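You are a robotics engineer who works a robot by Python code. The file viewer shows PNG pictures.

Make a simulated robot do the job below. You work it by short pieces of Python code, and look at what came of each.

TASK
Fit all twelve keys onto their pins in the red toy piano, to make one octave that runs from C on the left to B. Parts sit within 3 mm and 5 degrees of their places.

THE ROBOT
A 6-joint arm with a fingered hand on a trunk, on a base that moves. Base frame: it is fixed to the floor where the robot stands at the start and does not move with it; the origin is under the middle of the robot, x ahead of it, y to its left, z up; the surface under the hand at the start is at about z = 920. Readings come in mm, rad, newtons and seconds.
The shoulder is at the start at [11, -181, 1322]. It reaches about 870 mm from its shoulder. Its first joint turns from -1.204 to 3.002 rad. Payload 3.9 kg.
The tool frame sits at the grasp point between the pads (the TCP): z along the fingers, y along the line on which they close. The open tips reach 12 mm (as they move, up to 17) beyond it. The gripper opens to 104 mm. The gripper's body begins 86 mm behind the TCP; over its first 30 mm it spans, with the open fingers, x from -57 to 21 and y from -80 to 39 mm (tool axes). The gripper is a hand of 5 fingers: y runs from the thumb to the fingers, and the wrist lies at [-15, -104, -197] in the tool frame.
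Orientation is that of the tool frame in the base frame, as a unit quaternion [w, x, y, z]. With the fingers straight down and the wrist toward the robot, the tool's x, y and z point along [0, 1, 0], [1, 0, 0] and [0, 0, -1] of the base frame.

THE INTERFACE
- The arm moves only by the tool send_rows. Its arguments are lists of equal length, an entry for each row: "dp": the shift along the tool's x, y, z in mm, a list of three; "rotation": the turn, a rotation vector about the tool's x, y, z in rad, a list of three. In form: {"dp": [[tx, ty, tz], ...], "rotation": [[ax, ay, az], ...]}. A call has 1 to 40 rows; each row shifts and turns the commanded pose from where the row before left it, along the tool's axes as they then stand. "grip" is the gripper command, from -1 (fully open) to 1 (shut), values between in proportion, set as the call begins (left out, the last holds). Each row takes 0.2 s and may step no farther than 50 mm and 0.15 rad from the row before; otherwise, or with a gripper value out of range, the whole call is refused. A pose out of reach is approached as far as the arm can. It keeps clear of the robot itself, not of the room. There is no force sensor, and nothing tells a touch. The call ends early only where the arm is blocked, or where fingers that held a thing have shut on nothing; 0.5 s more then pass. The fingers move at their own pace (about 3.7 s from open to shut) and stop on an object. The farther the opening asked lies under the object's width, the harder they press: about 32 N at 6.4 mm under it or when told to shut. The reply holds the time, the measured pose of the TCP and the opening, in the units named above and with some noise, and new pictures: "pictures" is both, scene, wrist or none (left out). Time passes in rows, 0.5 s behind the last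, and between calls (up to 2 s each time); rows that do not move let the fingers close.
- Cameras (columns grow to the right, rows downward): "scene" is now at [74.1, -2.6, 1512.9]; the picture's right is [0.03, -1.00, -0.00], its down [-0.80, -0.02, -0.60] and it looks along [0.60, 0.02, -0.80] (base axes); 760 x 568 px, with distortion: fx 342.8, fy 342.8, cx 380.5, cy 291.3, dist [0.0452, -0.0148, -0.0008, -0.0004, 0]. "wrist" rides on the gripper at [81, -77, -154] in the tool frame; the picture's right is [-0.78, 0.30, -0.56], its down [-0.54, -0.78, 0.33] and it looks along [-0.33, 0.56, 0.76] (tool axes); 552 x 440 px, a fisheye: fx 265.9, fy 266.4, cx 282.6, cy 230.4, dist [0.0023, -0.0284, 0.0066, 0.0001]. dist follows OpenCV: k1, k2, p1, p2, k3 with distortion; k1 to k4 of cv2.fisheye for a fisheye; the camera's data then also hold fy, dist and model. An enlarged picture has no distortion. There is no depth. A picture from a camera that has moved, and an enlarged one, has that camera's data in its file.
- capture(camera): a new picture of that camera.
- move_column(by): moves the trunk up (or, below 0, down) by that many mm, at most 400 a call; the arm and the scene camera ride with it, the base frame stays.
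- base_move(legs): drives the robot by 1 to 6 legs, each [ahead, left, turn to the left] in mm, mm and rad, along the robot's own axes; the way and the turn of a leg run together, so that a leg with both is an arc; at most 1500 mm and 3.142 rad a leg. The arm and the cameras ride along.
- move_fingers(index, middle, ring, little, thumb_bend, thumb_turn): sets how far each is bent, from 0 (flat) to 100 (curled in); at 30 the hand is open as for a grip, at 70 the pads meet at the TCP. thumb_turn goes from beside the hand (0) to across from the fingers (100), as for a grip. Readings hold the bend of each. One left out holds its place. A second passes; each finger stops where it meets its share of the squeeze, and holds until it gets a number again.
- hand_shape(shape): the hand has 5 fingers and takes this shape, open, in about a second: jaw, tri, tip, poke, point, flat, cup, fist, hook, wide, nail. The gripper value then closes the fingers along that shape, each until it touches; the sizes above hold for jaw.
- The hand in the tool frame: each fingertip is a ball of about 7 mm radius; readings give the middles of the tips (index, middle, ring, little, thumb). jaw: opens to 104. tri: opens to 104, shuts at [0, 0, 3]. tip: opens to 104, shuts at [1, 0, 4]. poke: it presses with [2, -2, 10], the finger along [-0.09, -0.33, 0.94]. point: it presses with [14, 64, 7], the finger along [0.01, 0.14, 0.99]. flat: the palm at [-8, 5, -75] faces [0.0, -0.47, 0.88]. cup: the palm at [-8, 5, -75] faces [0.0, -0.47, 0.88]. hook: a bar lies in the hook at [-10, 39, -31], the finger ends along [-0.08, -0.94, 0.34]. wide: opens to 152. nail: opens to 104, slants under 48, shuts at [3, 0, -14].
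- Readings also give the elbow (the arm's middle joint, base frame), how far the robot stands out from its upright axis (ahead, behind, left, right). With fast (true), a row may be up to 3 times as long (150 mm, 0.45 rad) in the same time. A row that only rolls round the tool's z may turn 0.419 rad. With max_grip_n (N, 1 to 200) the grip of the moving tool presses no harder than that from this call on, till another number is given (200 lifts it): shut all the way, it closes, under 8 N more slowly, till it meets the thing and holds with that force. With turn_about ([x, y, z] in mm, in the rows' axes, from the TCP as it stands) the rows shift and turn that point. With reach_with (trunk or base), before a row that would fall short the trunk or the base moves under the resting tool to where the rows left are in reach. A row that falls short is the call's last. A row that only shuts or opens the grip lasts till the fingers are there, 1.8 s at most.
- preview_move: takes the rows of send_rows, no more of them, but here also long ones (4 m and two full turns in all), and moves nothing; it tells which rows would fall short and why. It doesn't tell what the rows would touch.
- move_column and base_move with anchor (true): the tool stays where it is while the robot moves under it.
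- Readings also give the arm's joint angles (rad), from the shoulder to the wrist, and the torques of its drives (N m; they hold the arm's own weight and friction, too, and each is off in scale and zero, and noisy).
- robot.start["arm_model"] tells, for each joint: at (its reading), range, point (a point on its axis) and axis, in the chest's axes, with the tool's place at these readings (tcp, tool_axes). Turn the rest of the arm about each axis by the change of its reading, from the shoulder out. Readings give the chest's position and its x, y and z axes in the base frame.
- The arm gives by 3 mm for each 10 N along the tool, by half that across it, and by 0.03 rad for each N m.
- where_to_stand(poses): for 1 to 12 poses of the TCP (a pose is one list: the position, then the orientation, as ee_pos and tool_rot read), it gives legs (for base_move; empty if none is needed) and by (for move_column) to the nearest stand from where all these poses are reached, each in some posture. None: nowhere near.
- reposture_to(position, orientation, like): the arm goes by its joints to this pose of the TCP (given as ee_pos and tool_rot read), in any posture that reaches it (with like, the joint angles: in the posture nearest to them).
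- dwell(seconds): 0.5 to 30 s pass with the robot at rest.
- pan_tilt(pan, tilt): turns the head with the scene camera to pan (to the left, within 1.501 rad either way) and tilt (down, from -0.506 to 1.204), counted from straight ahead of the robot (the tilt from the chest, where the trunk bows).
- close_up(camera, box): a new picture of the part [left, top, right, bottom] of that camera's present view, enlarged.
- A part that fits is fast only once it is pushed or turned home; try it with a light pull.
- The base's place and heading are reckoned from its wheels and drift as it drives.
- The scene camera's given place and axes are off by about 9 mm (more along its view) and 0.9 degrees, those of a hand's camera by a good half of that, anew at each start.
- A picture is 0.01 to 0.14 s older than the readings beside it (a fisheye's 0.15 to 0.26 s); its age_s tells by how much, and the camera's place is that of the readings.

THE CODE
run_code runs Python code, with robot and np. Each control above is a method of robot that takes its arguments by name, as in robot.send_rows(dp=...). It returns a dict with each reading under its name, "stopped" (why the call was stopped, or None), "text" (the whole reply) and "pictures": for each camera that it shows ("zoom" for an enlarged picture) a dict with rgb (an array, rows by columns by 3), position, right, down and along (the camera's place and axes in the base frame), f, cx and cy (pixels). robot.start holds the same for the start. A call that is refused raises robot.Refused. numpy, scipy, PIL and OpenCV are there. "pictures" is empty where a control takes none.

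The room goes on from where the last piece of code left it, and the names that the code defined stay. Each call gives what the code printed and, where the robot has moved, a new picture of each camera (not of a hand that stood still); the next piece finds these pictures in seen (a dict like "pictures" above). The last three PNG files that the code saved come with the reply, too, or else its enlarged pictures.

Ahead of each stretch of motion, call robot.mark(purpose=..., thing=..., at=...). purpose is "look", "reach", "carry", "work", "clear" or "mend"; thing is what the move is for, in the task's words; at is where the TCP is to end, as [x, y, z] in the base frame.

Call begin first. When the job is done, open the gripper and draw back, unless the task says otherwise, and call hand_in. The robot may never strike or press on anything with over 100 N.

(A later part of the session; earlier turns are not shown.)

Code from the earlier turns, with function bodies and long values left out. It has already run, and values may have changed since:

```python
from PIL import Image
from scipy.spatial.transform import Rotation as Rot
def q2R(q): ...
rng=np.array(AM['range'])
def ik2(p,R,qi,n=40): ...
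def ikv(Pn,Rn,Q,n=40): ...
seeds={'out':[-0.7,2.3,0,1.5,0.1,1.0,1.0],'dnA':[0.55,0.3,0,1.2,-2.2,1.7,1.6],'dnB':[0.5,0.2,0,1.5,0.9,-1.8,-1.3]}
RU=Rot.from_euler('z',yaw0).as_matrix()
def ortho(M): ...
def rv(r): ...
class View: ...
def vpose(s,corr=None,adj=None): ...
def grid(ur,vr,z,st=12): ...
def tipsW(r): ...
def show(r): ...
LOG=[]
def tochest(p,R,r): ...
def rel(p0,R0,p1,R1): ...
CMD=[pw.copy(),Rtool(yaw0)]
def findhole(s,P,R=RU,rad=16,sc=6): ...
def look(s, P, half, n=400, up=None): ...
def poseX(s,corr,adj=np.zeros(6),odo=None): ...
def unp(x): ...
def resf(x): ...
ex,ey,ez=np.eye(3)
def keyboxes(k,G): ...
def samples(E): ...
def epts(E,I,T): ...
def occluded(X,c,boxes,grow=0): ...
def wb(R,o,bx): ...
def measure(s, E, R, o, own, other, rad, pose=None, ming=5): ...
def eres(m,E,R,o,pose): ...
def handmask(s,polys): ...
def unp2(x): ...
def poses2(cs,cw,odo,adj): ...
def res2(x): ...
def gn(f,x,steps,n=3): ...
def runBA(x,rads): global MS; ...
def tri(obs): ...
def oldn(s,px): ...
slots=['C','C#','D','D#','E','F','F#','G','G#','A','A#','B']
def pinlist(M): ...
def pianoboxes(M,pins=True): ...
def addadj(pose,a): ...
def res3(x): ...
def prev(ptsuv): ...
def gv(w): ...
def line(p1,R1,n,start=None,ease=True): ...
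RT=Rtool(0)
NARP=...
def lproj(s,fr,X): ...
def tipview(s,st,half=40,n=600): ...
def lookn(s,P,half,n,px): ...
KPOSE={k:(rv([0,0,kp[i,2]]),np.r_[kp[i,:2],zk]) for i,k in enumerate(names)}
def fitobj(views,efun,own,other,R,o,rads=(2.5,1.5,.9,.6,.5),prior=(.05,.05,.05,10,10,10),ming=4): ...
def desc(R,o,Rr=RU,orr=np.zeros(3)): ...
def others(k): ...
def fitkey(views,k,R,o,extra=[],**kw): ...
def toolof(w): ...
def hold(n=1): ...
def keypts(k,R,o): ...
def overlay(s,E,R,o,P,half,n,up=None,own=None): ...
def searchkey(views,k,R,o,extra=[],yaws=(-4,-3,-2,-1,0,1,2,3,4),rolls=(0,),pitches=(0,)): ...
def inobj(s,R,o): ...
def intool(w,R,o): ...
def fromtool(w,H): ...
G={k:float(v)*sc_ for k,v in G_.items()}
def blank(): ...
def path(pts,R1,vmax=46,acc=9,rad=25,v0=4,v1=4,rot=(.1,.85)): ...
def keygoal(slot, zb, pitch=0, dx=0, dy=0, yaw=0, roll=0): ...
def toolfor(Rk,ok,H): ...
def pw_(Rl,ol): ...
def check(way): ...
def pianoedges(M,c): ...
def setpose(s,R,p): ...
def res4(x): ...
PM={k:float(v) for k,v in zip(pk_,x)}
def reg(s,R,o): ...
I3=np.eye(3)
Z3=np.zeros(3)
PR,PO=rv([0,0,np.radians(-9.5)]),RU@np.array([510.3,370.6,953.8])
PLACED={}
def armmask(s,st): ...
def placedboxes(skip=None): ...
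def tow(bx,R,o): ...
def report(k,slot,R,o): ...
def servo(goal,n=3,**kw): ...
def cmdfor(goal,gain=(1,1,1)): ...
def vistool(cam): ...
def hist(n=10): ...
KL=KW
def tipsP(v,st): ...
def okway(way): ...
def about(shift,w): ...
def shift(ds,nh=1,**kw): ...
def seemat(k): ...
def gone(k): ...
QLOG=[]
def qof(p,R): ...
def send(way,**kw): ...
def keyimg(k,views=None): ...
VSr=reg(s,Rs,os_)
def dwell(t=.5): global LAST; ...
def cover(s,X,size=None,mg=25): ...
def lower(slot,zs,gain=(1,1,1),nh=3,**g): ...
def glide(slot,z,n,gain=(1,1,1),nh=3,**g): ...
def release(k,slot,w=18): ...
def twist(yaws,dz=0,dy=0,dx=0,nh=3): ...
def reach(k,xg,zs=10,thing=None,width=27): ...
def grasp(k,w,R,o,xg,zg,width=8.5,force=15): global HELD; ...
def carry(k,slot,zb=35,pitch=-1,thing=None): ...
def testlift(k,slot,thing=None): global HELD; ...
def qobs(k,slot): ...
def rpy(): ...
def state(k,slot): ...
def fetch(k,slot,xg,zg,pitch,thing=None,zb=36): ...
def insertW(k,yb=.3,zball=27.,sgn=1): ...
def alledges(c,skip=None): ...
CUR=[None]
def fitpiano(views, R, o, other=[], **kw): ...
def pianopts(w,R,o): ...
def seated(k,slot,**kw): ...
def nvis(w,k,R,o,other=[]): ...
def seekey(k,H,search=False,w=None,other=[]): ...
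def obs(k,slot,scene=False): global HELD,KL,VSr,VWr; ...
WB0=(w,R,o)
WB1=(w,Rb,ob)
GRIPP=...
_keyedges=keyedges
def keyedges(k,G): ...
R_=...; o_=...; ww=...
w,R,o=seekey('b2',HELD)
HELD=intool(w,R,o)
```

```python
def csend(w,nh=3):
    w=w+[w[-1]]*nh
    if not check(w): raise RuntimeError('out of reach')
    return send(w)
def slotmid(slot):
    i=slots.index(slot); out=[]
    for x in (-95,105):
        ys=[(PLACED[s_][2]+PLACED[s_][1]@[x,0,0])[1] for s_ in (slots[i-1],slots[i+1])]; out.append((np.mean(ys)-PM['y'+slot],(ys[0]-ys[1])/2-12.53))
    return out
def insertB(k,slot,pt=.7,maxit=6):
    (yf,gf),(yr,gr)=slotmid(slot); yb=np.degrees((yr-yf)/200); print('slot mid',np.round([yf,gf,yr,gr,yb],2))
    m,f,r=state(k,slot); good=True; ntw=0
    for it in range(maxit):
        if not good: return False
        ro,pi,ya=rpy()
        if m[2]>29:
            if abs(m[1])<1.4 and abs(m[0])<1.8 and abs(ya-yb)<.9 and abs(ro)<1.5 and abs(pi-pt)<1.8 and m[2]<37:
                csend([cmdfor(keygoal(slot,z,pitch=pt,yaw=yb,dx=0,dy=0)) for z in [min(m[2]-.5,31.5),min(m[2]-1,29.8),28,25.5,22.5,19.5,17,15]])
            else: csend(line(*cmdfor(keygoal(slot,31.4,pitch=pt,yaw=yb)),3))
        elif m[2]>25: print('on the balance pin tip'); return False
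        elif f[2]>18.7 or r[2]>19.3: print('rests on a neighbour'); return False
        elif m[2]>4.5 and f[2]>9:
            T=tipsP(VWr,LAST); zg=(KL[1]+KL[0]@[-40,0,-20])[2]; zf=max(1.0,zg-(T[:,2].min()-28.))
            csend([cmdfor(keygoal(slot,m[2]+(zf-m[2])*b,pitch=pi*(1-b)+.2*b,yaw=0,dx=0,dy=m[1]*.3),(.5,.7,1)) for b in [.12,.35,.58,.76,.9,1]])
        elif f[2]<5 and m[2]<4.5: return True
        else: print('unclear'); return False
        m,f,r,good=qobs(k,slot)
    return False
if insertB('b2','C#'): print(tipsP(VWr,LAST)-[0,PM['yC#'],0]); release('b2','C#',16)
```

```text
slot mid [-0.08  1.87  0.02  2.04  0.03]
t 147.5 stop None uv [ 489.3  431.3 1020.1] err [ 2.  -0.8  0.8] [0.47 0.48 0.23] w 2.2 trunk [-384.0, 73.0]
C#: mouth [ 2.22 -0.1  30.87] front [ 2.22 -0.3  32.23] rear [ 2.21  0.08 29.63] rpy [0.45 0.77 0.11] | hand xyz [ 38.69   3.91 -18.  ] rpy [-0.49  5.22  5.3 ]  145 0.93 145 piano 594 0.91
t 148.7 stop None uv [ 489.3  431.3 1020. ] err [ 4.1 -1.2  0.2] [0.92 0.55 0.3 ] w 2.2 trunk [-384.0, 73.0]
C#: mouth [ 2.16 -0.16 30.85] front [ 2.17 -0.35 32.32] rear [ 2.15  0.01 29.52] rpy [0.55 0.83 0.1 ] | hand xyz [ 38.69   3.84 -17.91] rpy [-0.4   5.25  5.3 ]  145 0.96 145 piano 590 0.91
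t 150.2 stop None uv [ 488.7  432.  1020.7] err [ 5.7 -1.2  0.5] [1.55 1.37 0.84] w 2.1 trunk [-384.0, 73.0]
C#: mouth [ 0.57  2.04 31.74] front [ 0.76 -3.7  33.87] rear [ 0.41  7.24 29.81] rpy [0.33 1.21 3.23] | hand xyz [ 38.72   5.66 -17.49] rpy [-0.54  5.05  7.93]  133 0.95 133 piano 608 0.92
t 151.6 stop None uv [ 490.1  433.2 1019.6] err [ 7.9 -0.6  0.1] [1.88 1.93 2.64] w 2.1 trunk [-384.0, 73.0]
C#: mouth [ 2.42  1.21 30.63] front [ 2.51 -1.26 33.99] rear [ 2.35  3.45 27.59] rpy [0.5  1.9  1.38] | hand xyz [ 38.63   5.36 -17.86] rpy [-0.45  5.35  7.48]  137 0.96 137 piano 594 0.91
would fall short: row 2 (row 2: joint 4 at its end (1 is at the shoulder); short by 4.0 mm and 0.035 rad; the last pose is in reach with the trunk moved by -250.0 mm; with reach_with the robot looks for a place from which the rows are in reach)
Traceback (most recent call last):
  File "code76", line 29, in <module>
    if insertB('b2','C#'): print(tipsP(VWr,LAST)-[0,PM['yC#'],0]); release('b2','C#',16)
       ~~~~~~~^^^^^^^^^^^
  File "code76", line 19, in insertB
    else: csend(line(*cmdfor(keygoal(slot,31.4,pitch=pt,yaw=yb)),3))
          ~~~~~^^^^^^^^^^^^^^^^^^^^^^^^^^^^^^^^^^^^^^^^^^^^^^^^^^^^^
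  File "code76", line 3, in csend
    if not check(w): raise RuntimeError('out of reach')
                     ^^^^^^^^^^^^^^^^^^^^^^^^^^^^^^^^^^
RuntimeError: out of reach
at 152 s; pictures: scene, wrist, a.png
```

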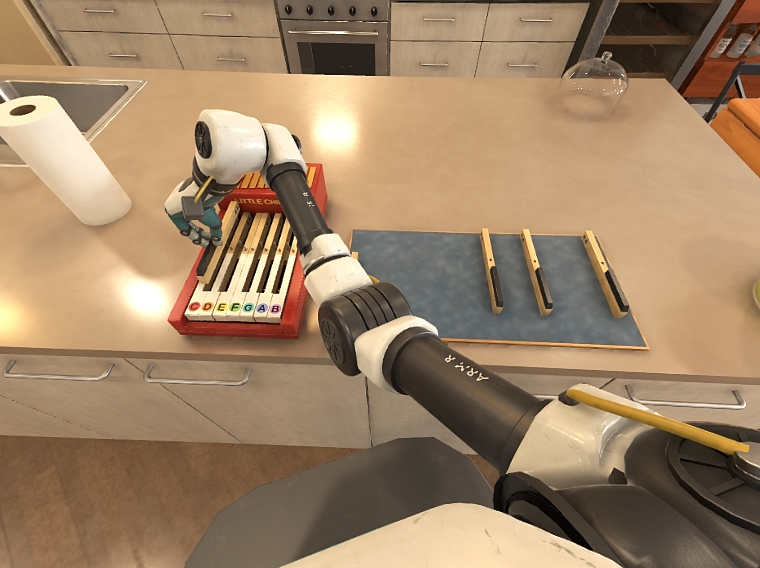

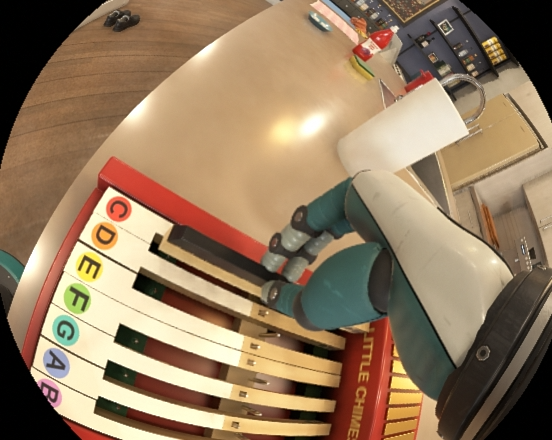

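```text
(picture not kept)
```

```python
print(LAST['text']); print([l['joint angles'] for l in LOG[-5:]])
print(robot.preview_move(dp=[[0,0,0]],rotation=[[0,0,0]])['text']); print((np.array(LAST['fingertips'])@CMD[1].T+CMD[0]).round(1)); print(tipsW(LAST).round(1))
qa=np.array(LAST['joint angles'])
def ikfree(p,R):
    global rng
    keep=rng; rng=rng+[-.5,.5]; q,e=ik2(*tochest(p,R,LAST),qa.copy(),80); rng=keep; return q
print('now',ikfree(np.array(LAST['ee_pos']),q2R(LAST['tool_rot'])).round(3))
for z,pi,ro in [(31,.7,0),(31,2,0),(31,3.5,0),(31,3.5,1),(15,2,0),(15,3.5,0),(6,3.5,0),(1,0,0),(1,2,0)]:
    print(z,pi,ro,ikfree(*toolfor(*pw_(*keygoal('C#',z,pi,roll=ro)),HELD)).round(3))
```

```text
time: 151.6
ee_pos: [553.7, 348.3, 1019.6]
tool_rot: [0.03, 0.136, 0.99, 0.005]
grip_width: 2.1
shape: tri
bend: [70.0, 68.0, 100.0, 100.0, 70.0, 100.0]
fingertips: [[9.5, 7.1, 4.0], [-8.7, 9.5, 4.2], [-25.6, -4.3, -66.1], [-37.1, -5.5, -70.2], [-0.6, -9.9, 3.9]]
joint angles: [0.918, -0.319, 0.0, 1.014, -2.861, 1.475, 2.253]
joint torques: [18.99, -4.85, -0.49, 6.93, 1.45, -0.51, 0.14]
elbow: [284.6, 85.4, 1112.8]
joints allow a turn about the tool's z of: [0.0, -0.524]
trunk travel left (down, up): [-384.0, 73.0]
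robot x, y, heading: [-8.2, 112.1, 0.183]
stands out: [654.0, 294.0, 285.0, 295.0]
chest position: [-29.8, 105.9, 1281.4]
chest axes: [[0.9833, 0.1814, -0.017], [-0.1814, 0.9834, 0.0008], [0.0168, 0.0023, 0.9999]]
head pan, tilt: [-0.3, 0.929]
[[0.909, -0.318, 0.0, 1.035, -2.836, 1.487, 2.285], [0.908, -0.323, 0.0, 1.03, -2.866, 1.478, 2.232], [0.908, -0.323, 0.0, 1.03, -2.866, 1.478, 2.232], [0.915, -0.321, 0.0, 1.019, -2.854, 1.484, 2.231], [0.918, -0.319, 0.0, 1.014, -2.861, 1.475, 2.253]]
every row is in reach
fingertips at the last pose, as now bent (base frame): [[544.0, 357.0, 1016.0], [563.0, 355.0, 1017.0], [570.0, 337.0, 1088.0], [581.0, 333.0, 1092.0], [549.0, 338.0, 1016.0]]
[[ 539.6  359.7 1014.5]
 [ 557.6  356.3 1016. ]
 [ 563.1  340.7 1087.8]
 [ 573.2  336.1 1093. ]
 [ 543.8  340.4 1015.7]]
[[ 546.7  357.7 1015.2]
 [ 564.9  355.1 1016.1]
 [ 573.1  337.1 1087. ]
 [ 583.6  332.9 1091.7]
 [ 551.8  338.6 1015.6]]
now [ 0.917 -0.313  0.     1.011 -2.853  1.469  2.249]
31 0.7 0 [ 0.887 -0.332  0.     1.072 -2.901  1.481  2.266]
31 2 0 [ 0.906 -0.323  0.     1.04  -2.881  1.483  2.277]
31 3.5 0 [ 0.928 -0.314  0.     1.003 -2.858  1.485  2.288]
31 3.5 1 [ 0.917 -0.309  0.     1.018 -2.842  1.48   2.285]
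15 2 0 [ 0.884 -0.321  0.     1.026 -2.881  1.451  2.26 ]
15 3.5 0 [ 0.907 -0.311  0.     0.988 -2.858  1.453  2.271]
6 3.5 0 [ 0.896 -0.31   0.     0.978 -2.857  1.434  2.262]
1 0 0 [ 0.837 -0.331  0.     1.058 -2.909  1.416  2.23 ]
1 2 0 [ 0.867 -0.318  0.     1.01  -2.88   1.421  2.246]
at 152 s; pictures: scene, wrist
```

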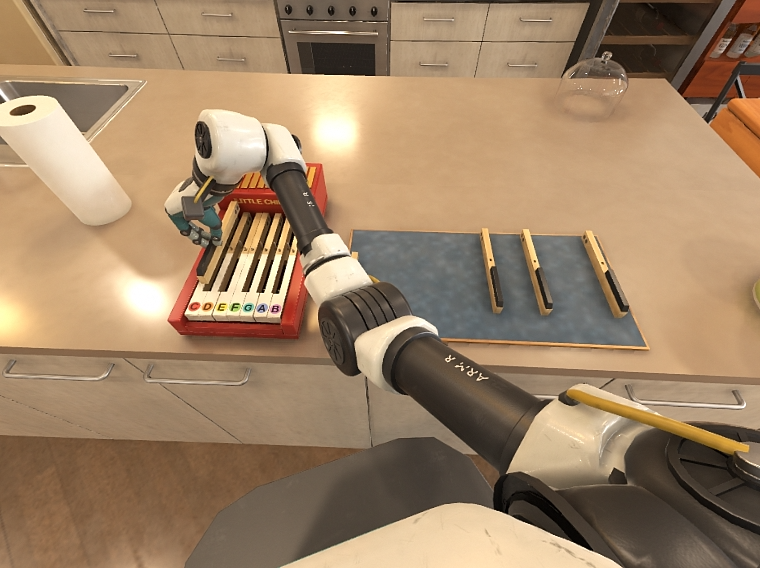

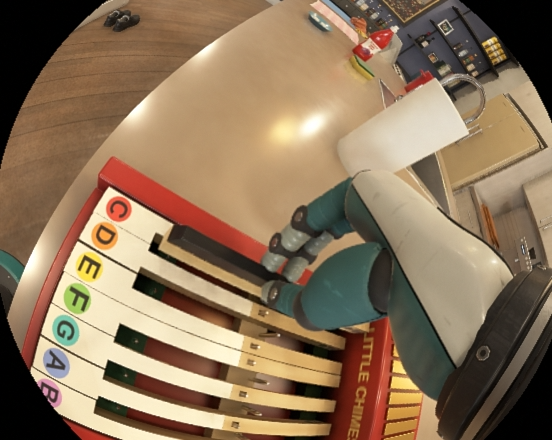

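```python
import ast
def sync():
    def tips(d): return np.array(ast.literal_eval(robot.preview_move(dp=[d],rotation=[[0,0,0]])['text'].split('(base frame): ')[1].split('\n')[0]))
    t0=tips([0,0,0]); R=ortho(np.array([(tips((900*e).tolist())-t0).mean(0)/900 for e in np.eye(3)]).T)
    p=(t0-np.array(LAST['fingertips'])@R.T).mean(0)
    print('sync',(RU.T@(p-CMD[0])).round(1),np.degrees(Rot.from_matrix(R@CMD[1].T).as_rotvec()).round(2),'read-cmd',(RU.T@(LAST['ee_pos']-p)).round(1),np.degrees(Rot.from_matrix(q2R(LAST['tool_rot'])@R.T).as_rotvec()).round(2)); CMD[0],CMD[1]=p,R
sync()
Rk,ok_=KPOSE['b5']
T_=[toolfor(*pw_(*keygoal('C#',31,0)),HELD),toolfor(*pw_(*keygoal('C#',1,-1.5)),HELD),(ok_+Rk@[-40,0,12],Rk@rv([0,0,-.06])@RT),(ok_+Rk@[-40,0,50],Rk@rv([0,0,-.06])@RT)]
c0=np.array([-8.2,112.1,0])
for du,dv,dh in [(0,0,0),(-25,0,0),(-35,0,0),(0,30,0),(-20,20,0),(-30,20,0),(-20,40,0),(0,0,4),(-25,0,4),(-20,20,3),(0,70,0)]:
    Rz=rv([0,0,-np.radians(dh)]); Q=[ikfree(c0+Rz@(p-RU@[du,dv,0]-c0),Rz@R) for p,R in T_]
    print(du,dv,dh,'q5',[round(q[4],3) for q in Q[:2]],'q2',round(Q[1][1],2),'q4',[round(q[3],2) for q in Q])
```

```text
sync [ 5.5 -1.2  0.7] [1.95 1.18 2.21] read-cmd [ 2.3  0.7 -0.6] [0.21 0.42 0.44]
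0 0 0 q5 [np.float64(-2.912), np.float64(-2.932)] q2 -0.34 q4 [np.float64(1.09), np.float64(1.09), np.float64(0.72), np.float64(0.78)]
-25 0 0 q5 [np.float64(-2.861), np.float64(-2.88)] q2 -0.3 q4 [np.float64(0.94), np.float64(0.94), np.float64(0.81), np.float64(0.83)]
-35 0 0 q5 [np.float64(-2.841), np.float64(-2.859)] q2 -0.28 q4 [np.float64(0.87), np.float64(0.87), np.float64(0.44), np.float64(0.78)]
0 30 0 q5 [np.float64(-2.882), np.float64(-2.9)] q2 -0.3 q4 [np.float64(1.21), np.float64(1.21), np.float64(0.53), np.float64(0.8)]
-20 20 0 q5 [np.float64(-2.855), np.float64(-2.873)] q2 -0.28 q4 [np.float64(1.06), np.float64(1.07), np.float64(0.73), np.float64(0.51)]
-30 20 0 q5 [np.float64(-2.837), np.float64(-2.855)] q2 -0.27 q4 [np.float64(1.0), np.float64(1.01), np.float64(0.65), np.float64(0.69)]
-20 40 0 q5 [np.float64(-2.834), np.float64(-2.851)] q2 -0.25 q4 [np.float64(1.14), np.float64(1.14), np.float64(0.17), np.float64(0.32)]
0 0 4 q5 [np.float64(-2.881), np.float64(-2.901)] q2 -0.27 q4 [np.float64(1.16), np.float64(1.16), np.float64(0.9), np.float64(0.84)]
-25 0 4 q5 [np.float64(-2.837), np.float64(-2.855)] q2 -0.23 q4 [np.float64(1.03), np.float64(1.03), np.float64(0.83), np.float64(0.66)]
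-20 20 3 q5 [np.float64(-2.832), np.float64(-2.85)] q2 -0.23 q4 [np.float64(1.12), np.float64(1.12), np.float64(0.75), np.float64(0.76)]
0 70 0 q5 [np.float64(-2.824), np.float64(-2.842)] q2 -0.24 q4 [np.float64(1.34), np.float64(1.34), np.float64(0.01), np.float64(0.53)]
at 152 s; pictures: scene, wrist
```

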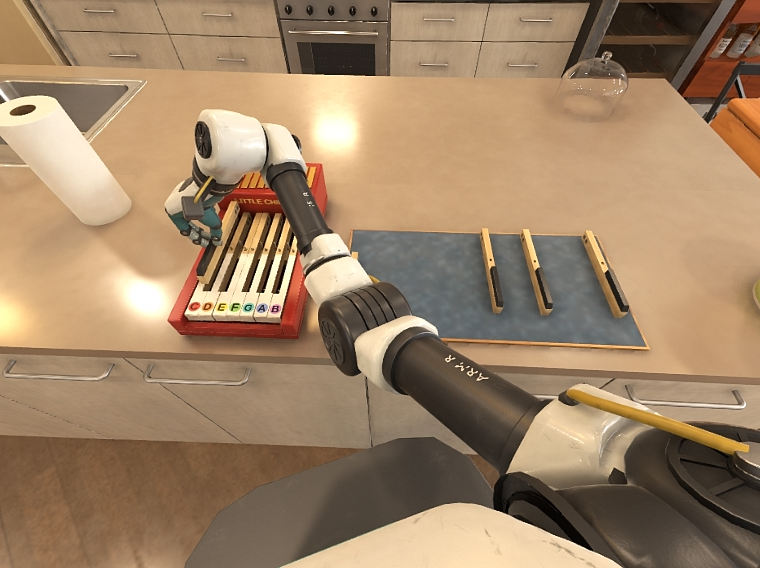

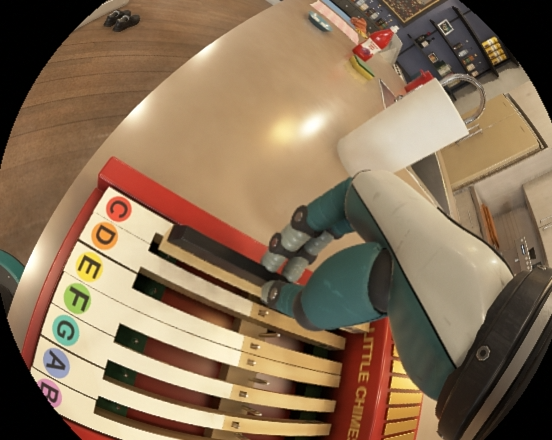

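```python
Rk1,ok1=KPOSE['b1']; T_+=[(ok1+Rk1@[-40,0,12],Rk1@rv([0,0,-.06])@RT),(ok1+Rk1@[-40,0,70],Rk1@rv([0,0,-.06])@RT)]
cand=[(du,dv,dh) for du in range(-100,1,10) for dv in range(-40,41,10) for dh in range(0,15,2)]
Pn=[];Rn=[]
for du,dv,dh in cand:
    Rz=rv([0,0,-np.radians(dh)])
    for p,R in T_: a,b=tochest(c0+Rz@(p-RU@[du,dv,0]-c0),Rz@R,LAST); Pn.append(a); Rn.append(b)
sd_=np.array([qa,qa,[.3,1.1,0,.7,-1.5,1.7,1.1],[.3,1.1,0,.7,-1.5,1.7,1.1],seeds['dnA'],seeds['dnA']],float)
Q,e=ikv(np.array(Pn),np.array(Rn),np.tile(sd_,(len(cand),1))); Q=Q.reshape(-1,6,7); e=e.reshape(-1,6)
ok=(e.max(1)<.5)&(Q[:,:,3].min(1)>.42)
for i in sorted(np.where(ok)[0],key=lambda i:-Q[i,1,4])[:12]: print(cand[i],Q[i,:2,4].round(3),Q[i,:,3].round(2),Q[i,:,5].max().round(2))
```

```text
(-70, -20, 14) [-2.718 -2.73 ] [0.87 0.88 0.44 0.57 1.67 1.72] 1.66
(-80, -40, 14) [-2.723 -2.733] [0.68 0.68 0.5  0.6  1.61 1.66] 1.68
(-80, -40, 12) [-2.73 -2.74] [0.61 0.61 0.46 0.55 1.59 1.64] 1.71
(-80, -40, 10) [-2.733 -2.744] [0.52 0.53 0.43 0.52 1.57 1.62] 1.74
(-60, -10, 12) [-2.735 -2.749] [0.94 0.95 0.44 0.54 1.7  1.75] 1.69
(-70, -30, 12) [-2.741 -2.753] [0.76 0.77 0.5  0.59 1.64 1.69] 1.71
(-70, -40, 12) [-2.747 -2.759] [0.7  0.7  0.57 0.66 1.63 1.68] 1.72
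(-60, -20, 12) [-2.746 -2.76 ] [0.89 0.9  0.53 0.64 1.69 1.74] 1.7
(-70, -30, 10) [-2.75  -2.763] [0.7  0.71 0.46 0.55 1.62 1.67] 1.74
(-70, -40, 6) [-2.752 -2.765] [0.44 0.45 0.48 0.56 1.57 1.62] 1.79
(-70, -40, 10) [-2.754 -2.766] [0.63 0.63 0.54 0.61 1.61 1.66] 1.75
(-50, 0, 10) [-2.753 -2.768] [1.   1.01 0.43 0.53 1.72 1.77] 1.71
at 152 s; pictures: none, as the robot has not moved
```

```python
pf,_=toolfor(*pw_(*keygoal('C#',42,1)),HELD)
robot.mark(purpose='mend',thing='black key for C sharp',at=pf.tolist())
way=line(np.array(LAST['ee_pos'])+[0,0,12],PR@rv([.012,.005,0])@PR.T@q2R(LAST['tool_rot']),3)
if check(way):
    send(way)
    x,y,h=LAST['robot x, y, heading']; dth=np.radians(8.5)
    d=Rot.from_euler('z',-h).as_matrix()[:2,:2]@(RU@[-50,-15,0])[:2]
    leg=np.linalg.solve(np.array([[np.sin(dth),-(1-np.cos(dth))],[1-np.cos(dth),np.sin(dth)]])/dth,d)
    LAST=robot.base_move(legs=[[float(leg[0]),float(leg[1]),float(dth)]],anchor=True); LOG.append(LAST); print(LAST['text']); QLOG.clear(); sync(); dwell()
    obs('b2','C#'); keyimg('b2'); hist(1)
```

```text
t 152.5 stop None uv [ 489.9  433.3 1032.1] err [-0.2  0.1  0.5] [-0.24  0.07  0.13] w 2.1 trunk [-384.0, 73.0]
time: 154.2
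ee_pos: [553.8, 349.7, 1032.2]
tool_rot: [0.027, 0.135, 0.99, 0.012]
grip_width: 2.1
shape: tri
bend: [70.0, 68.0, 100.0, 100.0, 70.0, 100.0]
fingertips: [[9.5, 7.1, 4.0], [-8.7, 9.5, 4.2], [-25.6, -4.3, -66.1], [-37.1, -5.5, -70.2], [-0.6, -9.9, 3.9]]
joint angles: [1.061, -0.119, 0.0, 0.81, -2.719, 1.381, 2.264]
joint torques: [22.11, -1.23, -0.41, 6.83, 1.53, -0.55, 0.08]
elbow: [285.4, 70.4, 1142.8]
trunk travel left (down, up): [-385.0, 72.0]
robot x, y, heading: [-61.5, 109.7, 0.326]
stands out: [718.0, 318.0, 295.0, 295.0]
chest position: [-81.8, 96.1, 1282.1]
chest axes: [[0.9456, 0.3248, -0.0165], [-0.3248, 0.9458, 0.0011], [0.016, 0.0043, 0.9999]]
head pan, tilt: [-0.3, 0.929]
sync [ 0.2  0.6 -0.4] [-0.02 -0.01  0.25] read-cmd [-0.3  0.8  1. ] [ 0.14  0.07 -0.11]
key in tool xyz [ 38.59   5.44 -17.97] rpy [-0.37  5.4   7.51] {'n': 137, 'inl': 0.94, 'med': 0.019, 'sd': [0.1, 0.11, 0.04, 0.06, 0.09, 0.23]} of 137 tries 0
 piano W xyz [510.1  373.28 954.63] rpy [-0.16  0.21 -0.03] {'n': 620, 'inl': 0.9, 'med': 0.061, 'sd': [0.04, 0.02, 0.01, 0.01, 0.01, 0.03]}
C#: mouth [ 4.09  2.09 41.21] front [ 4.2  -0.72 44.99] rear [ 3.99  4.63 37.78] rpy [1.23 2.15 1.56]
vis-cmd [ 1.15 -0.94  0.52] [ 0.01 -0.09 -0.1 ] read-cmd [0.29 0.27 0.73]
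at 155 s; pictures: scene, wrist, a.png
```

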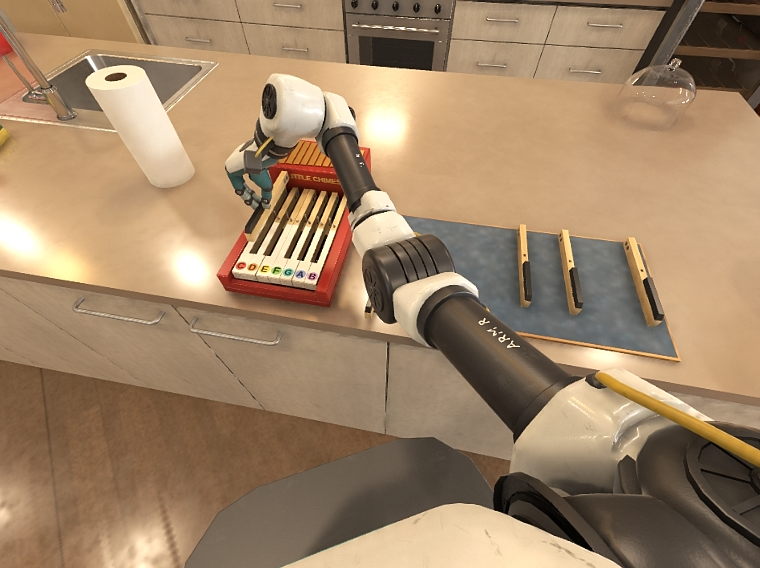

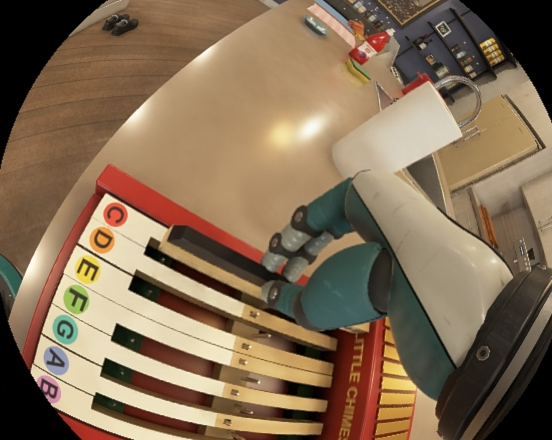

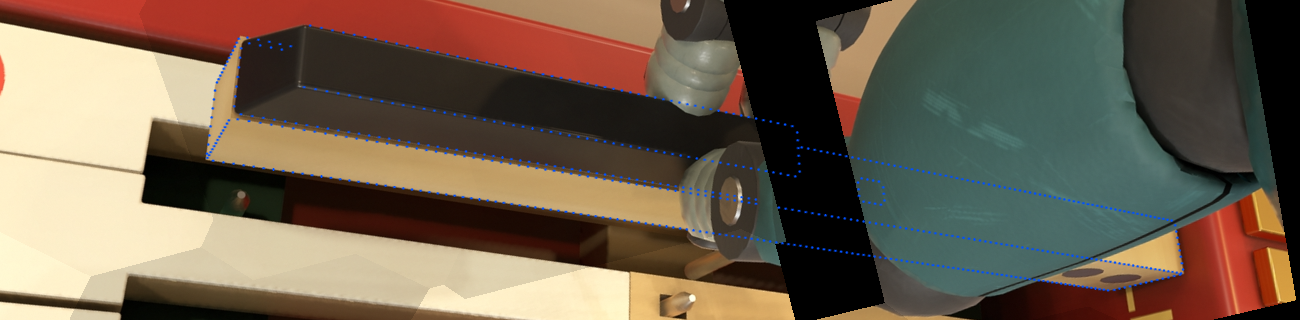

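```python
PO=RU@np.array([510.,372.6,954.6])
def csend(w,nh=3):
    w=w+[w[-1]]*nh
    if not check(w): raise RuntimeError('out of reach')
    r=send(w)
    if r['stopped'] or np.linalg.norm(r['ee_pos']-CMD[0])>3.2: raise RuntimeError('arm did not follow')
    return r
robot.mark(purpose='carry',thing='black key for C sharp',at=toolfor(*pw_(*keygoal('C#',1,0)),HELD)[0].tolist())
if insertB('b2','C#',maxit=5): print(tipsP(VWr,LAST)-[0,PM['yC#'],0]); release('b2','C#',16)
```

```text
slot mid [-0.08  1.87  0.02  2.04  0.03]
t 156.0 stop None uv [ 485.4  433.6 1020.4] err [-0.   0.1  0. ] [0.29 0.26 0.11] w 2.1 trunk [-385.0, 72.0]
C#: mouth [-1.48  0.44 30.92] front [-1.47  0.04 32.48] rear [-1.49  0.81 29.51] rpy [0.06 0.88 0.23] | hand xyz [ 38.58   5.52 -18.13] rpy [-0.48  5.43  7.55]  136 0.96 137 piano 582 0.89
t 158.3 stop None uv [ 486.9  435.  1004.3] err [ 0.   1.7 -0. ] [-0.08 -0.14 -0.07] w 1.9 trunk [-385.0, 72.0]
C#: mouth [ 0.52 -0.06 15.47] front [ 0.52  0.81 16.15] rear [ 0.51 -0.84 14.86] rpy [-0.08  0.38 -0.49] | hand xyz [ 38.58   5.28 -17.92] rpy [-0.29  5.4   7.33]  124 0.95 129 piano 567 0.88
t 160.2 stop None uv [487.1 432.9 994.1] err [ 0.8 -0.   4.3] [0.08 0.11 0.04] w 1.8 trunk [-385.0, 72.0]
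Traceback (most recent call last):
  File "code81", line 9, in <module>
    if insertB('b2','C#',maxit=5): print(tipsP(VWr,LAST)-[0,PM['yC#'],0]); release('b2','C#',16)
       ~~~~~~~^^^^^^^^^^^^^^^^^^^
  File "code76", line 24, in insertB
    csend([cmdfor(keygoal(slot,m[2]+(zf-m[2])*b,pitch=pi*(1-b)+.2*b,yaw=0,dx=0,dy=m[1]*.3),(.5,.7,1)) for b in [.12,.35,.58,.76,.9,1]])
    ~~~~~^^^^^^^^^^^^^^^^^^^^^^^^^^^^^^^^^^^^^^^^^^^^^^^^^^^^^^^^^^^^^^^^^^^^^^^^^^^^^^^^^^^^^^^^^^^^^^^^^^^^^^^^^^^^^^^^^^^^^^^^^^^^^^
  File "code81", line 6, in csend
    if r['stopped'] or np.linalg.norm(r['ee_pos']-CMD[0])>3.2: raise RuntimeError('arm did not follow')
                                                               ^^^^^^^^^^^^^^^^^^^^^^^^^^^^^^^^^^^^^^^^
RuntimeError: arm did not follow
at 160 s; pictures: scene, wrist, a.png
```

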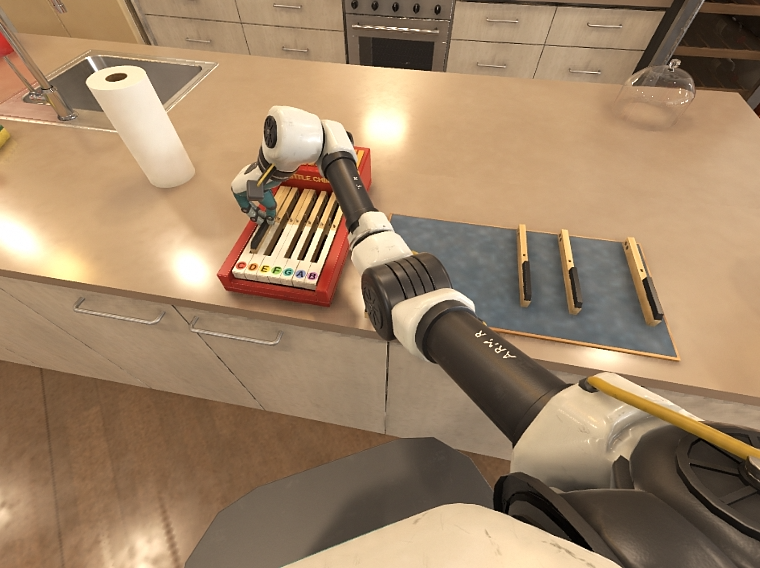

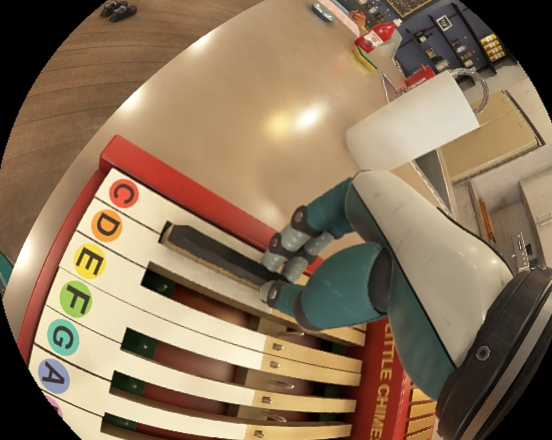

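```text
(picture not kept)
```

```python
obs('b2','C#',True); hist(1); print(tipsP(VWr,LAST)-[0,PM['yC#'],0],LAST['fingertips'],[l['joint torques'] for l in LOG[-3:]])
P_=np.array([-15,PM['yC#'],30.])
for v in (VWr,VSr):
    mk=v.mask; v.mask=None; cover(v,P_+np.array([[a,b,0] for a in(-30,0,30) for b in (-30,0,30)])); v.mask=mk
keyimg('b2',[VWr,VSr]); Image.fromarray(np.hstack([look(VSr,P_,35,600)[0],look(VWr,P_,35,600,ey)[0]])).save('b.png')
```

```text
key in tool xyz [ 38.24   4.77 -16.03] rpy [1.53 6.78 7.78] {'n': 98, 'inl': 0.97, 'med': 0.024, 'sd': [0.18, 0.1, 0.04, 0.05, 0.07, 0.2]} of 102 tries 0
 piano W xyz [511.02 372.46 955.38] rpy [ 0.04  0.07 -0.06] {'n': 535, 'inl': 0.93, 'med': 0.055, 'sd': [0.03, 0.02, 0.01, 0.01, 0.01, 0.02]}
C#: mouth [-0.11 -0.26  6.1 ] front [-0.06 -1.39  9.12] rear [-0.16  0.76  3.37] rpy [1.96 1.71 0.61]
vis-cmd [0.45 0.18 3.55] [ 0.03 -0.04 -0.16] read-cmd [ 0.77 -0.04  4.33]
[[-30.1853   8.1391  33.5207]
 [-11.8792   8.2173  34.9068]
 [-22.3544 -10.0022  34.2893]] [[9.5, 7.1, 4.0], [-8.7, 9.5, 4.2], [-25.6, -4.3, -66.1], [-37.1, -5.5, -70.2], [-0.6, -9.9, 3.9]] [[20.96, -2.22, -0.3, 7.17, 1.4, -0.48, 0.12], [21.38, -2.0, -0.4, 7.1, 1.41, -0.5, 0.16], [17.64, -0.53, -0.34, 4.95, 0.46, -0.37, 0.06]]
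at 160 s; pictures: a.png, b.png
```

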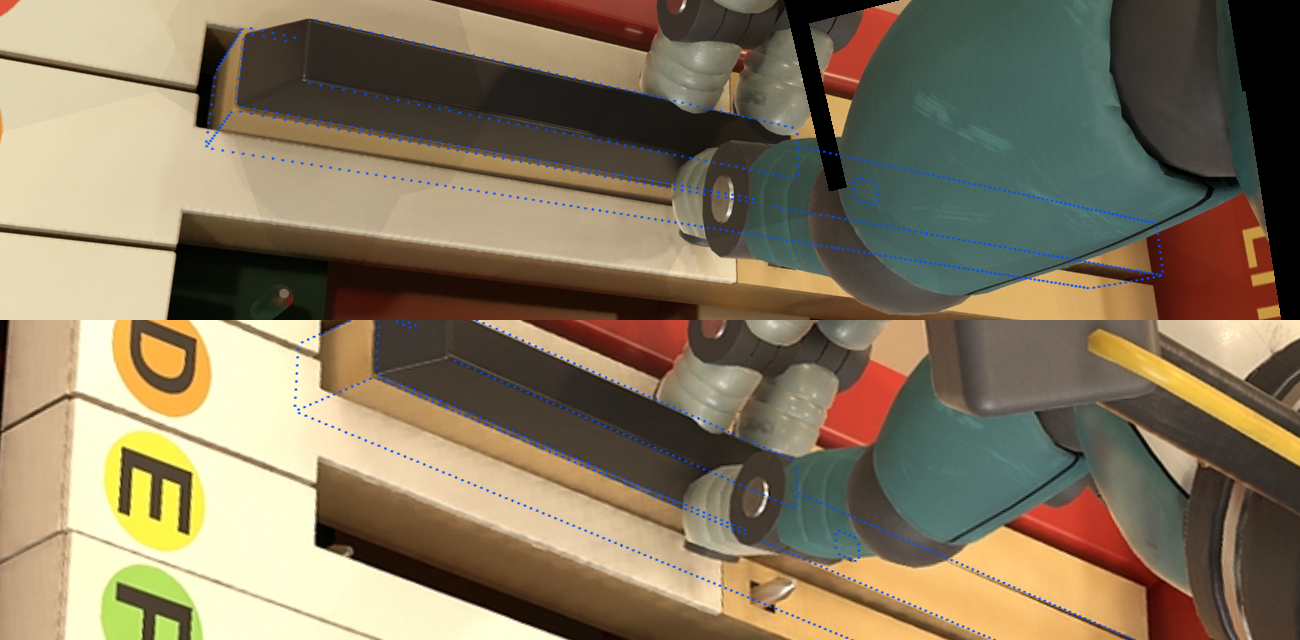

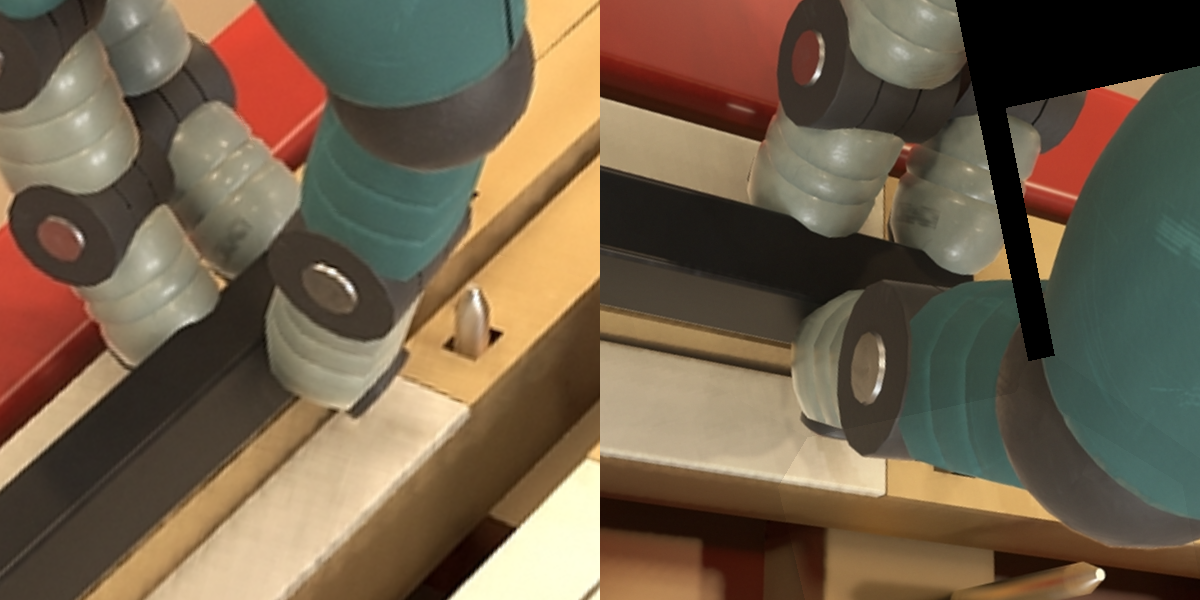

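```python
oc=wb(I3,Z3,pianoboxes(PM))+placedboxes()
for vs_ in ([VWr],[VSr],[VWr,VSr]):
    R_,o_,inf=fitobj(vs_,lambda c:keyedges('b2',G),keyboxes('b2',G),oc,*KL,rads=(.7,.5,.4),ming=1.5); report('b2','C#',R_,o_); print(inf)
ims=[[overlay(v,keyedges('b2',G),*KL,KL[1]+[x,0,-3],22,500,up=ex,own=keyboxes('b2',G)) for v in (VWr,VSr)] for x in (75,-105)]
Image.fromarray(np.vstack([np.hstack(i) for i in ims])).save('a.png')
```

```text
C#: mouth [-0.11 -0.26  6.1 ] front [-0.06 -1.39  9.12] rear [-0.16  0.76  3.37] rpy [1.96 1.71 0.61]
{'n': 98, 'inl': 0.97, 'med': 0.024, 'sd': [0.18, 0.1, 0.04, 0.05, 0.07, 0.2]}
C#: mouth [3.15 2.46 1.18] front [3.2  1.44 4.22] rear [ 3.11  3.38 -1.57] rpy [1.58 1.72 0.55]
{'n': 106, 'inl': 0.89, 'med': 0.047, 'sd': [0.5, 0.25, 0.17, 2.3, 1.36, 2.2]}
C#: mouth [ 0.09 -0.13  5.48] front [ 0.13 -1.05  8.1 ] rear [0.05 0.71 3.12] rpy [1.81 1.48 0.49]
{'n': 206, 'inl': 0.82, 'med': 0.067, 'sd': [0.16, 0.05, 0.03, 0.04, 0.05, 0.1]}
at 160 s; pictures: a.png
```

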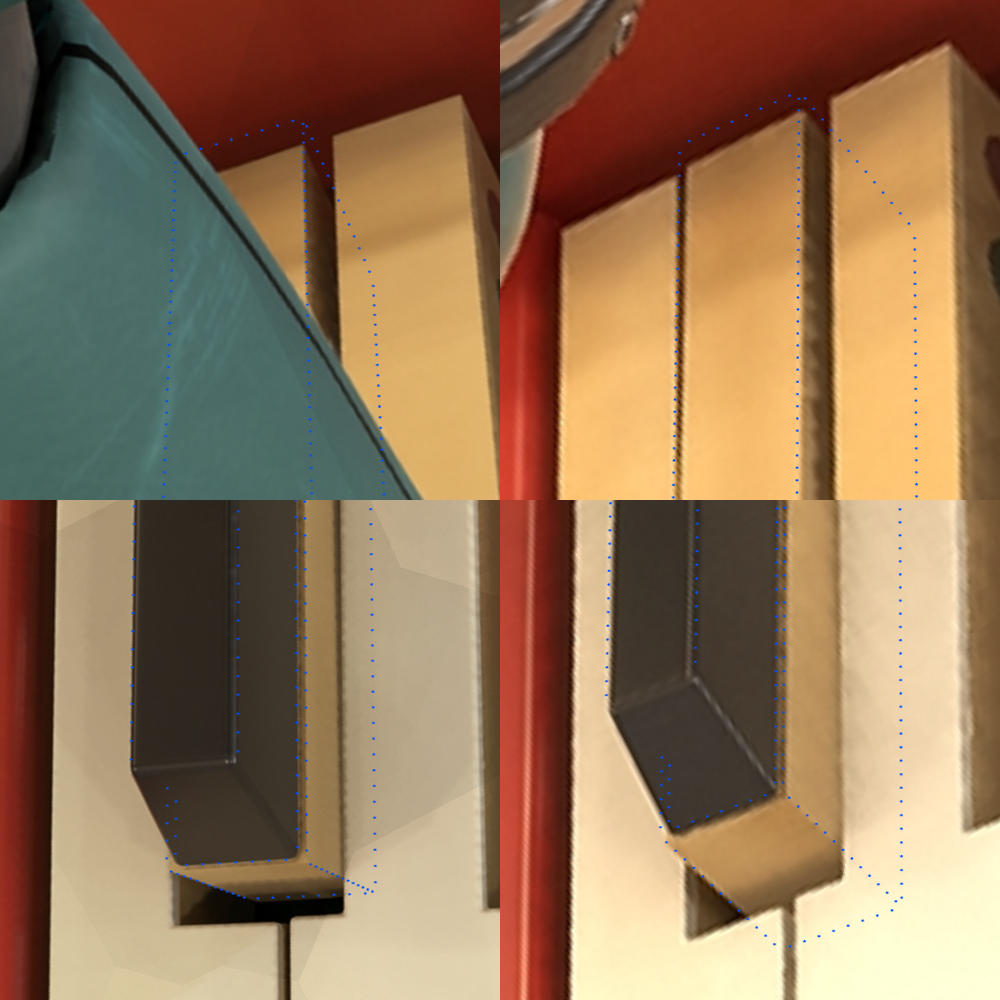

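```python
def keyedges(k,G):
    E=_keyedges(k,G)
    if k[0]=='b':
        E[15]=E[15][:4]+(.7,); c=G['cw']/2; cb=G['cb']/2; E[17]=E[17][:4]+(1.2,)
        for sg in (1,-1):
            E.append(((G['brear'],sg*G['bw']/2,-G['h']),(G['brear'],sg*G['bw']/2,0),sg*ey,sg*ey,1.2))
            E.append(((G['bfront'],sg*G['bw']/2,0),(G['c0'],sg*G['bw']/2,0),sg*ey,sg*ey,8))
        E[12]=E[12][:4]+(6,); E[11]=E[11][:4]+(8,); E[4]=E[4][:4]+(2,); E[9]=E[9][:4]+(2,)
    return E
def refineB(w,k,c,other):
    f=lambda R,o,rads:fitobj([w],lambda c:keyedges(k,G),keyboxes(k,G),other,R,o,rads=rads,prior=(.02,.06,.06,3,4,4),ming=1.5)
    def sc(c):
        E=keyedges(k,G); m=measure(w,E,c[0],c[1],keyboxes(k,G),other,.3,None,1.5); rr=np.abs(eres(m,E,c[0],c[1],vpose(w))*m['sig'])
        return (np.exp(-(rr/.2)**2)*np.minimum(1,m['g']/6)*np.where(m['I']==15,2,1)).sum()/nvis(w,k,c[0],c[1],other)
    R,o=c[:2]; P_=o+R@[-95,0,5]; ax=np.cross(R[:,0],vpose(w)[1]-P_); ax/=np.linalg.norm(ax); L=[c]
    for a in (-3,-2,-1,-.5,.5,1,2,3):
        Rd=rv(ax*np.radians(a))
        try: L.append(f(Rd@R,P_+Rd@(o-P_),(1,.6,.4)))
        except Exception: pass
    return max(L,key=sc)
def seekey(k,H,search=False,w=None,other=[]):
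    if w is None: w=View('wrist'); handmask(w,GRIPP)
    R,o=fromtool(w,H); Rt,pt=toolof(w); X=keypts(k,R,o); cover(w,X[(X-pt)@R[:,0]<(25 if k[0]!='b' else 200)],mg=50)
    f=lambda R,o,rads=(2.5,1.5,.9,.6,.4):fitobj([w],lambda c:keyedges(k,G),keyboxes(k,G),other,R,o,rads=rads,prior=(.04,.06,.06,3,4,4),ming=3 if k[0]!='b' else 1.5)
    sc=lambda c:c[2]['n']*c[2]['inl']
    c=None
    cand=sorted([(ro,pi,y) for ro in (0,2.5,-2.5) for pi in (0,-1.5,1.5,-3,3,-4.5,4.5,-6,6) for y in (0,-1,1,-2,2,-3,3,-4,4)],key=lambda a:abs(a[0])*1.5+np.hypot(a[1]*.7,a[2]))
    for i,a in enumerate(cand):
        Rd=R@rv(np.radians(a))@R.T
        try: c2=f(Rd@R,pt+Rd@(o-pt)) if i else max([f(R,o),f(R,o,(1,.6,.4))],key=sc)
        except Exception: continue
        if c is None or sc(c2)>sc(c): c=c2
        if sc(c)>.86*nvis(w,k,c[0],c[1],other): break
    c=f(c[0],c[1],(.5,.4))
    if k[0]=='b': c=refineB(w,k,c,other)
    print('key in tool',desc(c[0],c[1],Rt@RT.T,pt),c[2],'of',nvis(w,k,c[0],c[1],other),'tries',i); return w,c[0],c[1]
def endsimg(k,views=None):
    Image.fromarray(np.hstack([overlay(v,keyedges(k,G),*KL,KL[1]+KL[0]@[x,0,-3],22,350,up=ex,own=keyboxes(k,G)) for v in (views or [VWr]) for x in (78,-105)])).save('a.png')
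obs('b2','C#',True); endsimg('b2',[VWr,VSr])
```

```text
key in tool xyz [ 38.03   5.52 -18.14] rpy [0.51 7.3  8.06] {'n': 86, 'inl': 0.97, 'med': 0.018, 'sd': [0.23, 0.09, 0.04, 0.06, 0.08, 0.2]} of 86 tries 0
 piano W xyz [511.02 372.45 955.37] rpy [ 0.04  0.07 -0.07] {'n': 536, 'inl': 0.93, 'med': 0.055, 'sd': [0.03, 0.02, 0.01, 0.01, 0.01, 0.02]}
C#: mouth [-0.24  0.16  3.99] front [-0.15 -1.37  8.05] rear [-0.33  1.55  0.32] rpy [0.98 2.29 0.84]
at 160 s; pictures: a.png
```

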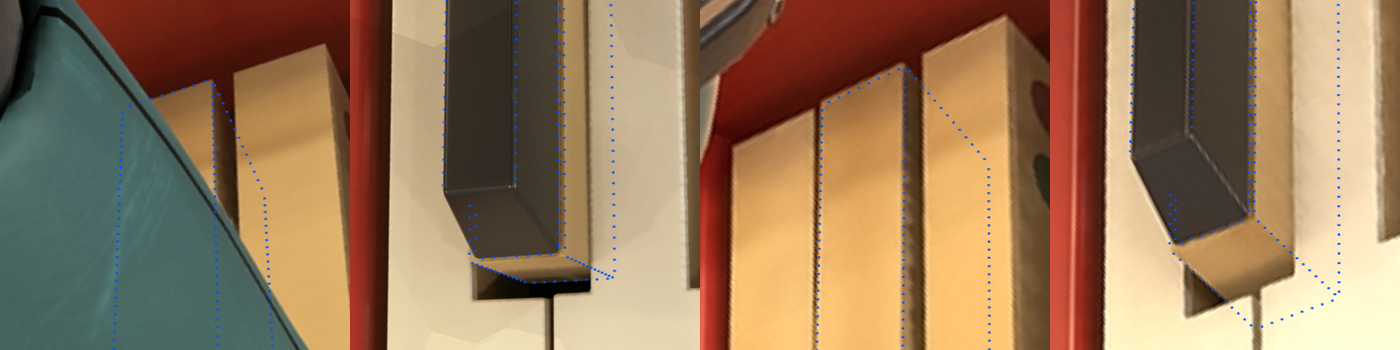

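```python
robot.mark(purpose='mend',thing='black key for C sharp',at=CMD[0].tolist())
def tw(a,dz,dy=0,dx=0):
    c=PO+PR@KL[1]; Rd=rv([0,0,np.radians(a)]); return (c+Rd@(CMD[0]-c)+PR@[dx,dy,dz],Rd@CMD[1])
w=[tw(0,2),tw(-.2,3.2),tw(-.6,3.3),tw(-.85,3.0)]; send(w+[w[-1]]*3); qobs('b2','C#'); hist(1); endsimg('b2')
```

```text
t 161.7 stop None uv [487.3 434.3 992. ] err [ 1.   0.7 -0.8] [ 0.01  0.22 -0.04] w 1.7 trunk [-385.0, 72.0]
C#: mouth [ 1.26 -0.13  3.04] front [1.27 1.29 3.49] rear [ 1.25 -1.42  2.64] rpy [-0.7   0.26 -0.8 ] | hand xyz [ 38.54   5.71 -18.99] rpy [-0.99  4.98  7.22]  79 0.95 79 piano 569 0.92
vis-cmd [0.69 0.27 0.55] [-0.03  0.14 -0.04] read-cmd [ 0.96  0.71 -0.77]
at 162 s; pictures: scene, wrist, a.png
```

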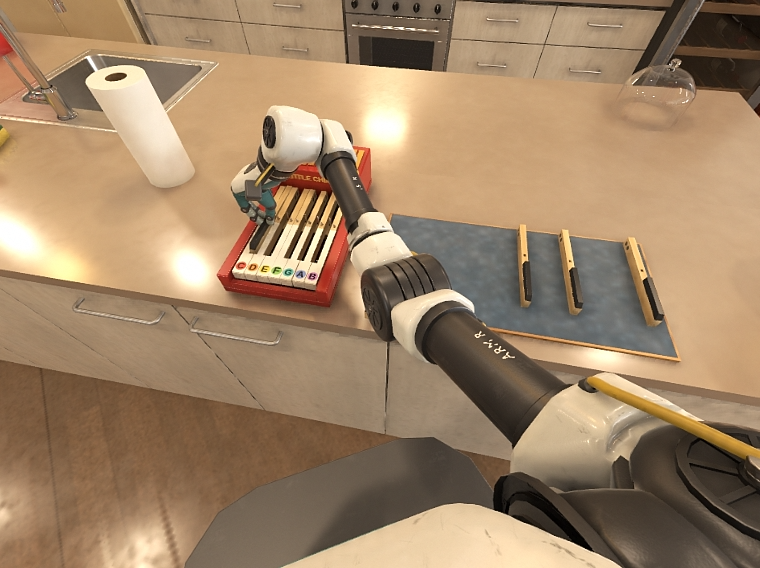

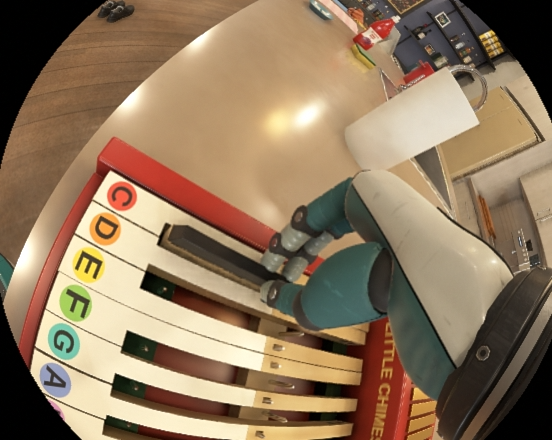

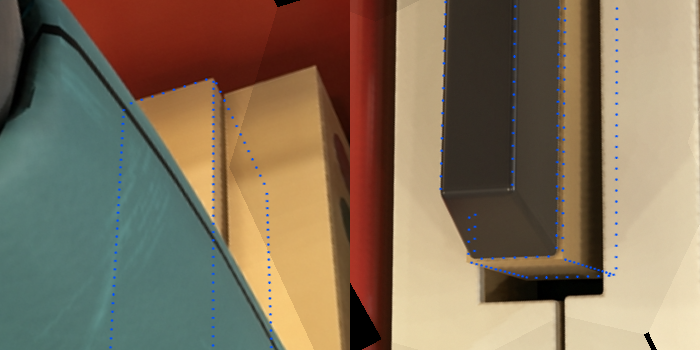

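```python
robot.mark(purpose='carry',thing='black key for C sharp',at=(CMD[0]-[0,0,2.3]).tolist())
w=[tw(.2,-1.2,0,-.3),tw(.4,-2.3,0,-.6)]; send(w+[w[-1]])
def seatedB(k,slot):
    global KL,VWr
    CUR[0]=slot; w=View('wrist'); handmask(w,[[(258,258),(275,222),(305,192),(352,168),(420,170),(552,260),(552,440),(420,440),(386,320),(360,331),(335,338),(305,343),(258,320),(253,295),(272,283),(290,288),(270,274)]]); R,o=keygoal(slot,0.3)
    cover(w,keypts(k,*pw_(R,o)),mg=50); cover(w,pianopts(w,PR,PO))
    Rp,op,inf=fitpiano([w],PR,PO,tow(wb(R,o,keyboxes(k,G)),PR,PO),rads=(4,2.5,1.5,1,.6,.4)); VWr=reg(w,Rp,op); oc=wb(I3,Z3,pianoboxes(PM))+placedboxes(slot)
    c=max([fitobj([VWr],lambda c:keyedges(k,G),keyboxes(k,G),oc,*g,rads=(1.5,.9,.6,.4),prior=(.005,.05,.05,5,5,5),ming=1.5) for g in (keygoal(slot,.3),keygoal(slot,4,2.3))],key=lambda c:c[2]['n']*c[2]['inl'])
    c=refineB(VWr,k,c,oc); print(inf,c[2]); KL=c[:2]; PLACED[slot]=(k,)+KL; endsimg(k); return report(k,slot,*KL)
def releaseB(k,slot,thing):
    robot.mark(purpose='clear',thing=thing,at=(CMD[0]+[0,0,25]).tolist()); send(hold(),grip=gv(16)); return seatedB(k,slot)
releaseB('b2','C#','black key for C sharp'); print(tipsP(VWr,LAST)-[0,PM['yC#'],0])
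```

```text
t 162.4 stop None uv [486.9 433.6 991.3] err [1.2 0.3 0.8] [ 0.01  0.22 -0.44] w 1.7 trunk [-385.0, 72.0]
t 163.8 stop None uv [486.5 433.3 990.8] err [0.7 0.  0.3] [ 0.01  0.22 -0.44] w 15.1 trunk [-385.0, 72.0]
{'n': 548, 'inl': 0.92, 'med': 0.058, 'sd': [0.03, 0.02, 0.01, 0.01, 0.01, 0.02]} {'n': 66, 'inl': 0.97, 'med': 0.013, 'sd': [0.31, 0.16, 0.06, 0.08, 0.12, 0.32]}
C#: mouth [-0.55  0.07  0.76] front [-0.55  0.28  0.87] rear [-0.55 -0.12  0.66] rpy [ 0.8   0.06 -0.12]
[[-29.2865  16.9341  31.2808]
 [-12.2416  15.8474  32.8299]
 [-24.6386 -14.6309  32.8384]]
at 164 s; pictures: scene, wrist, a.png
```

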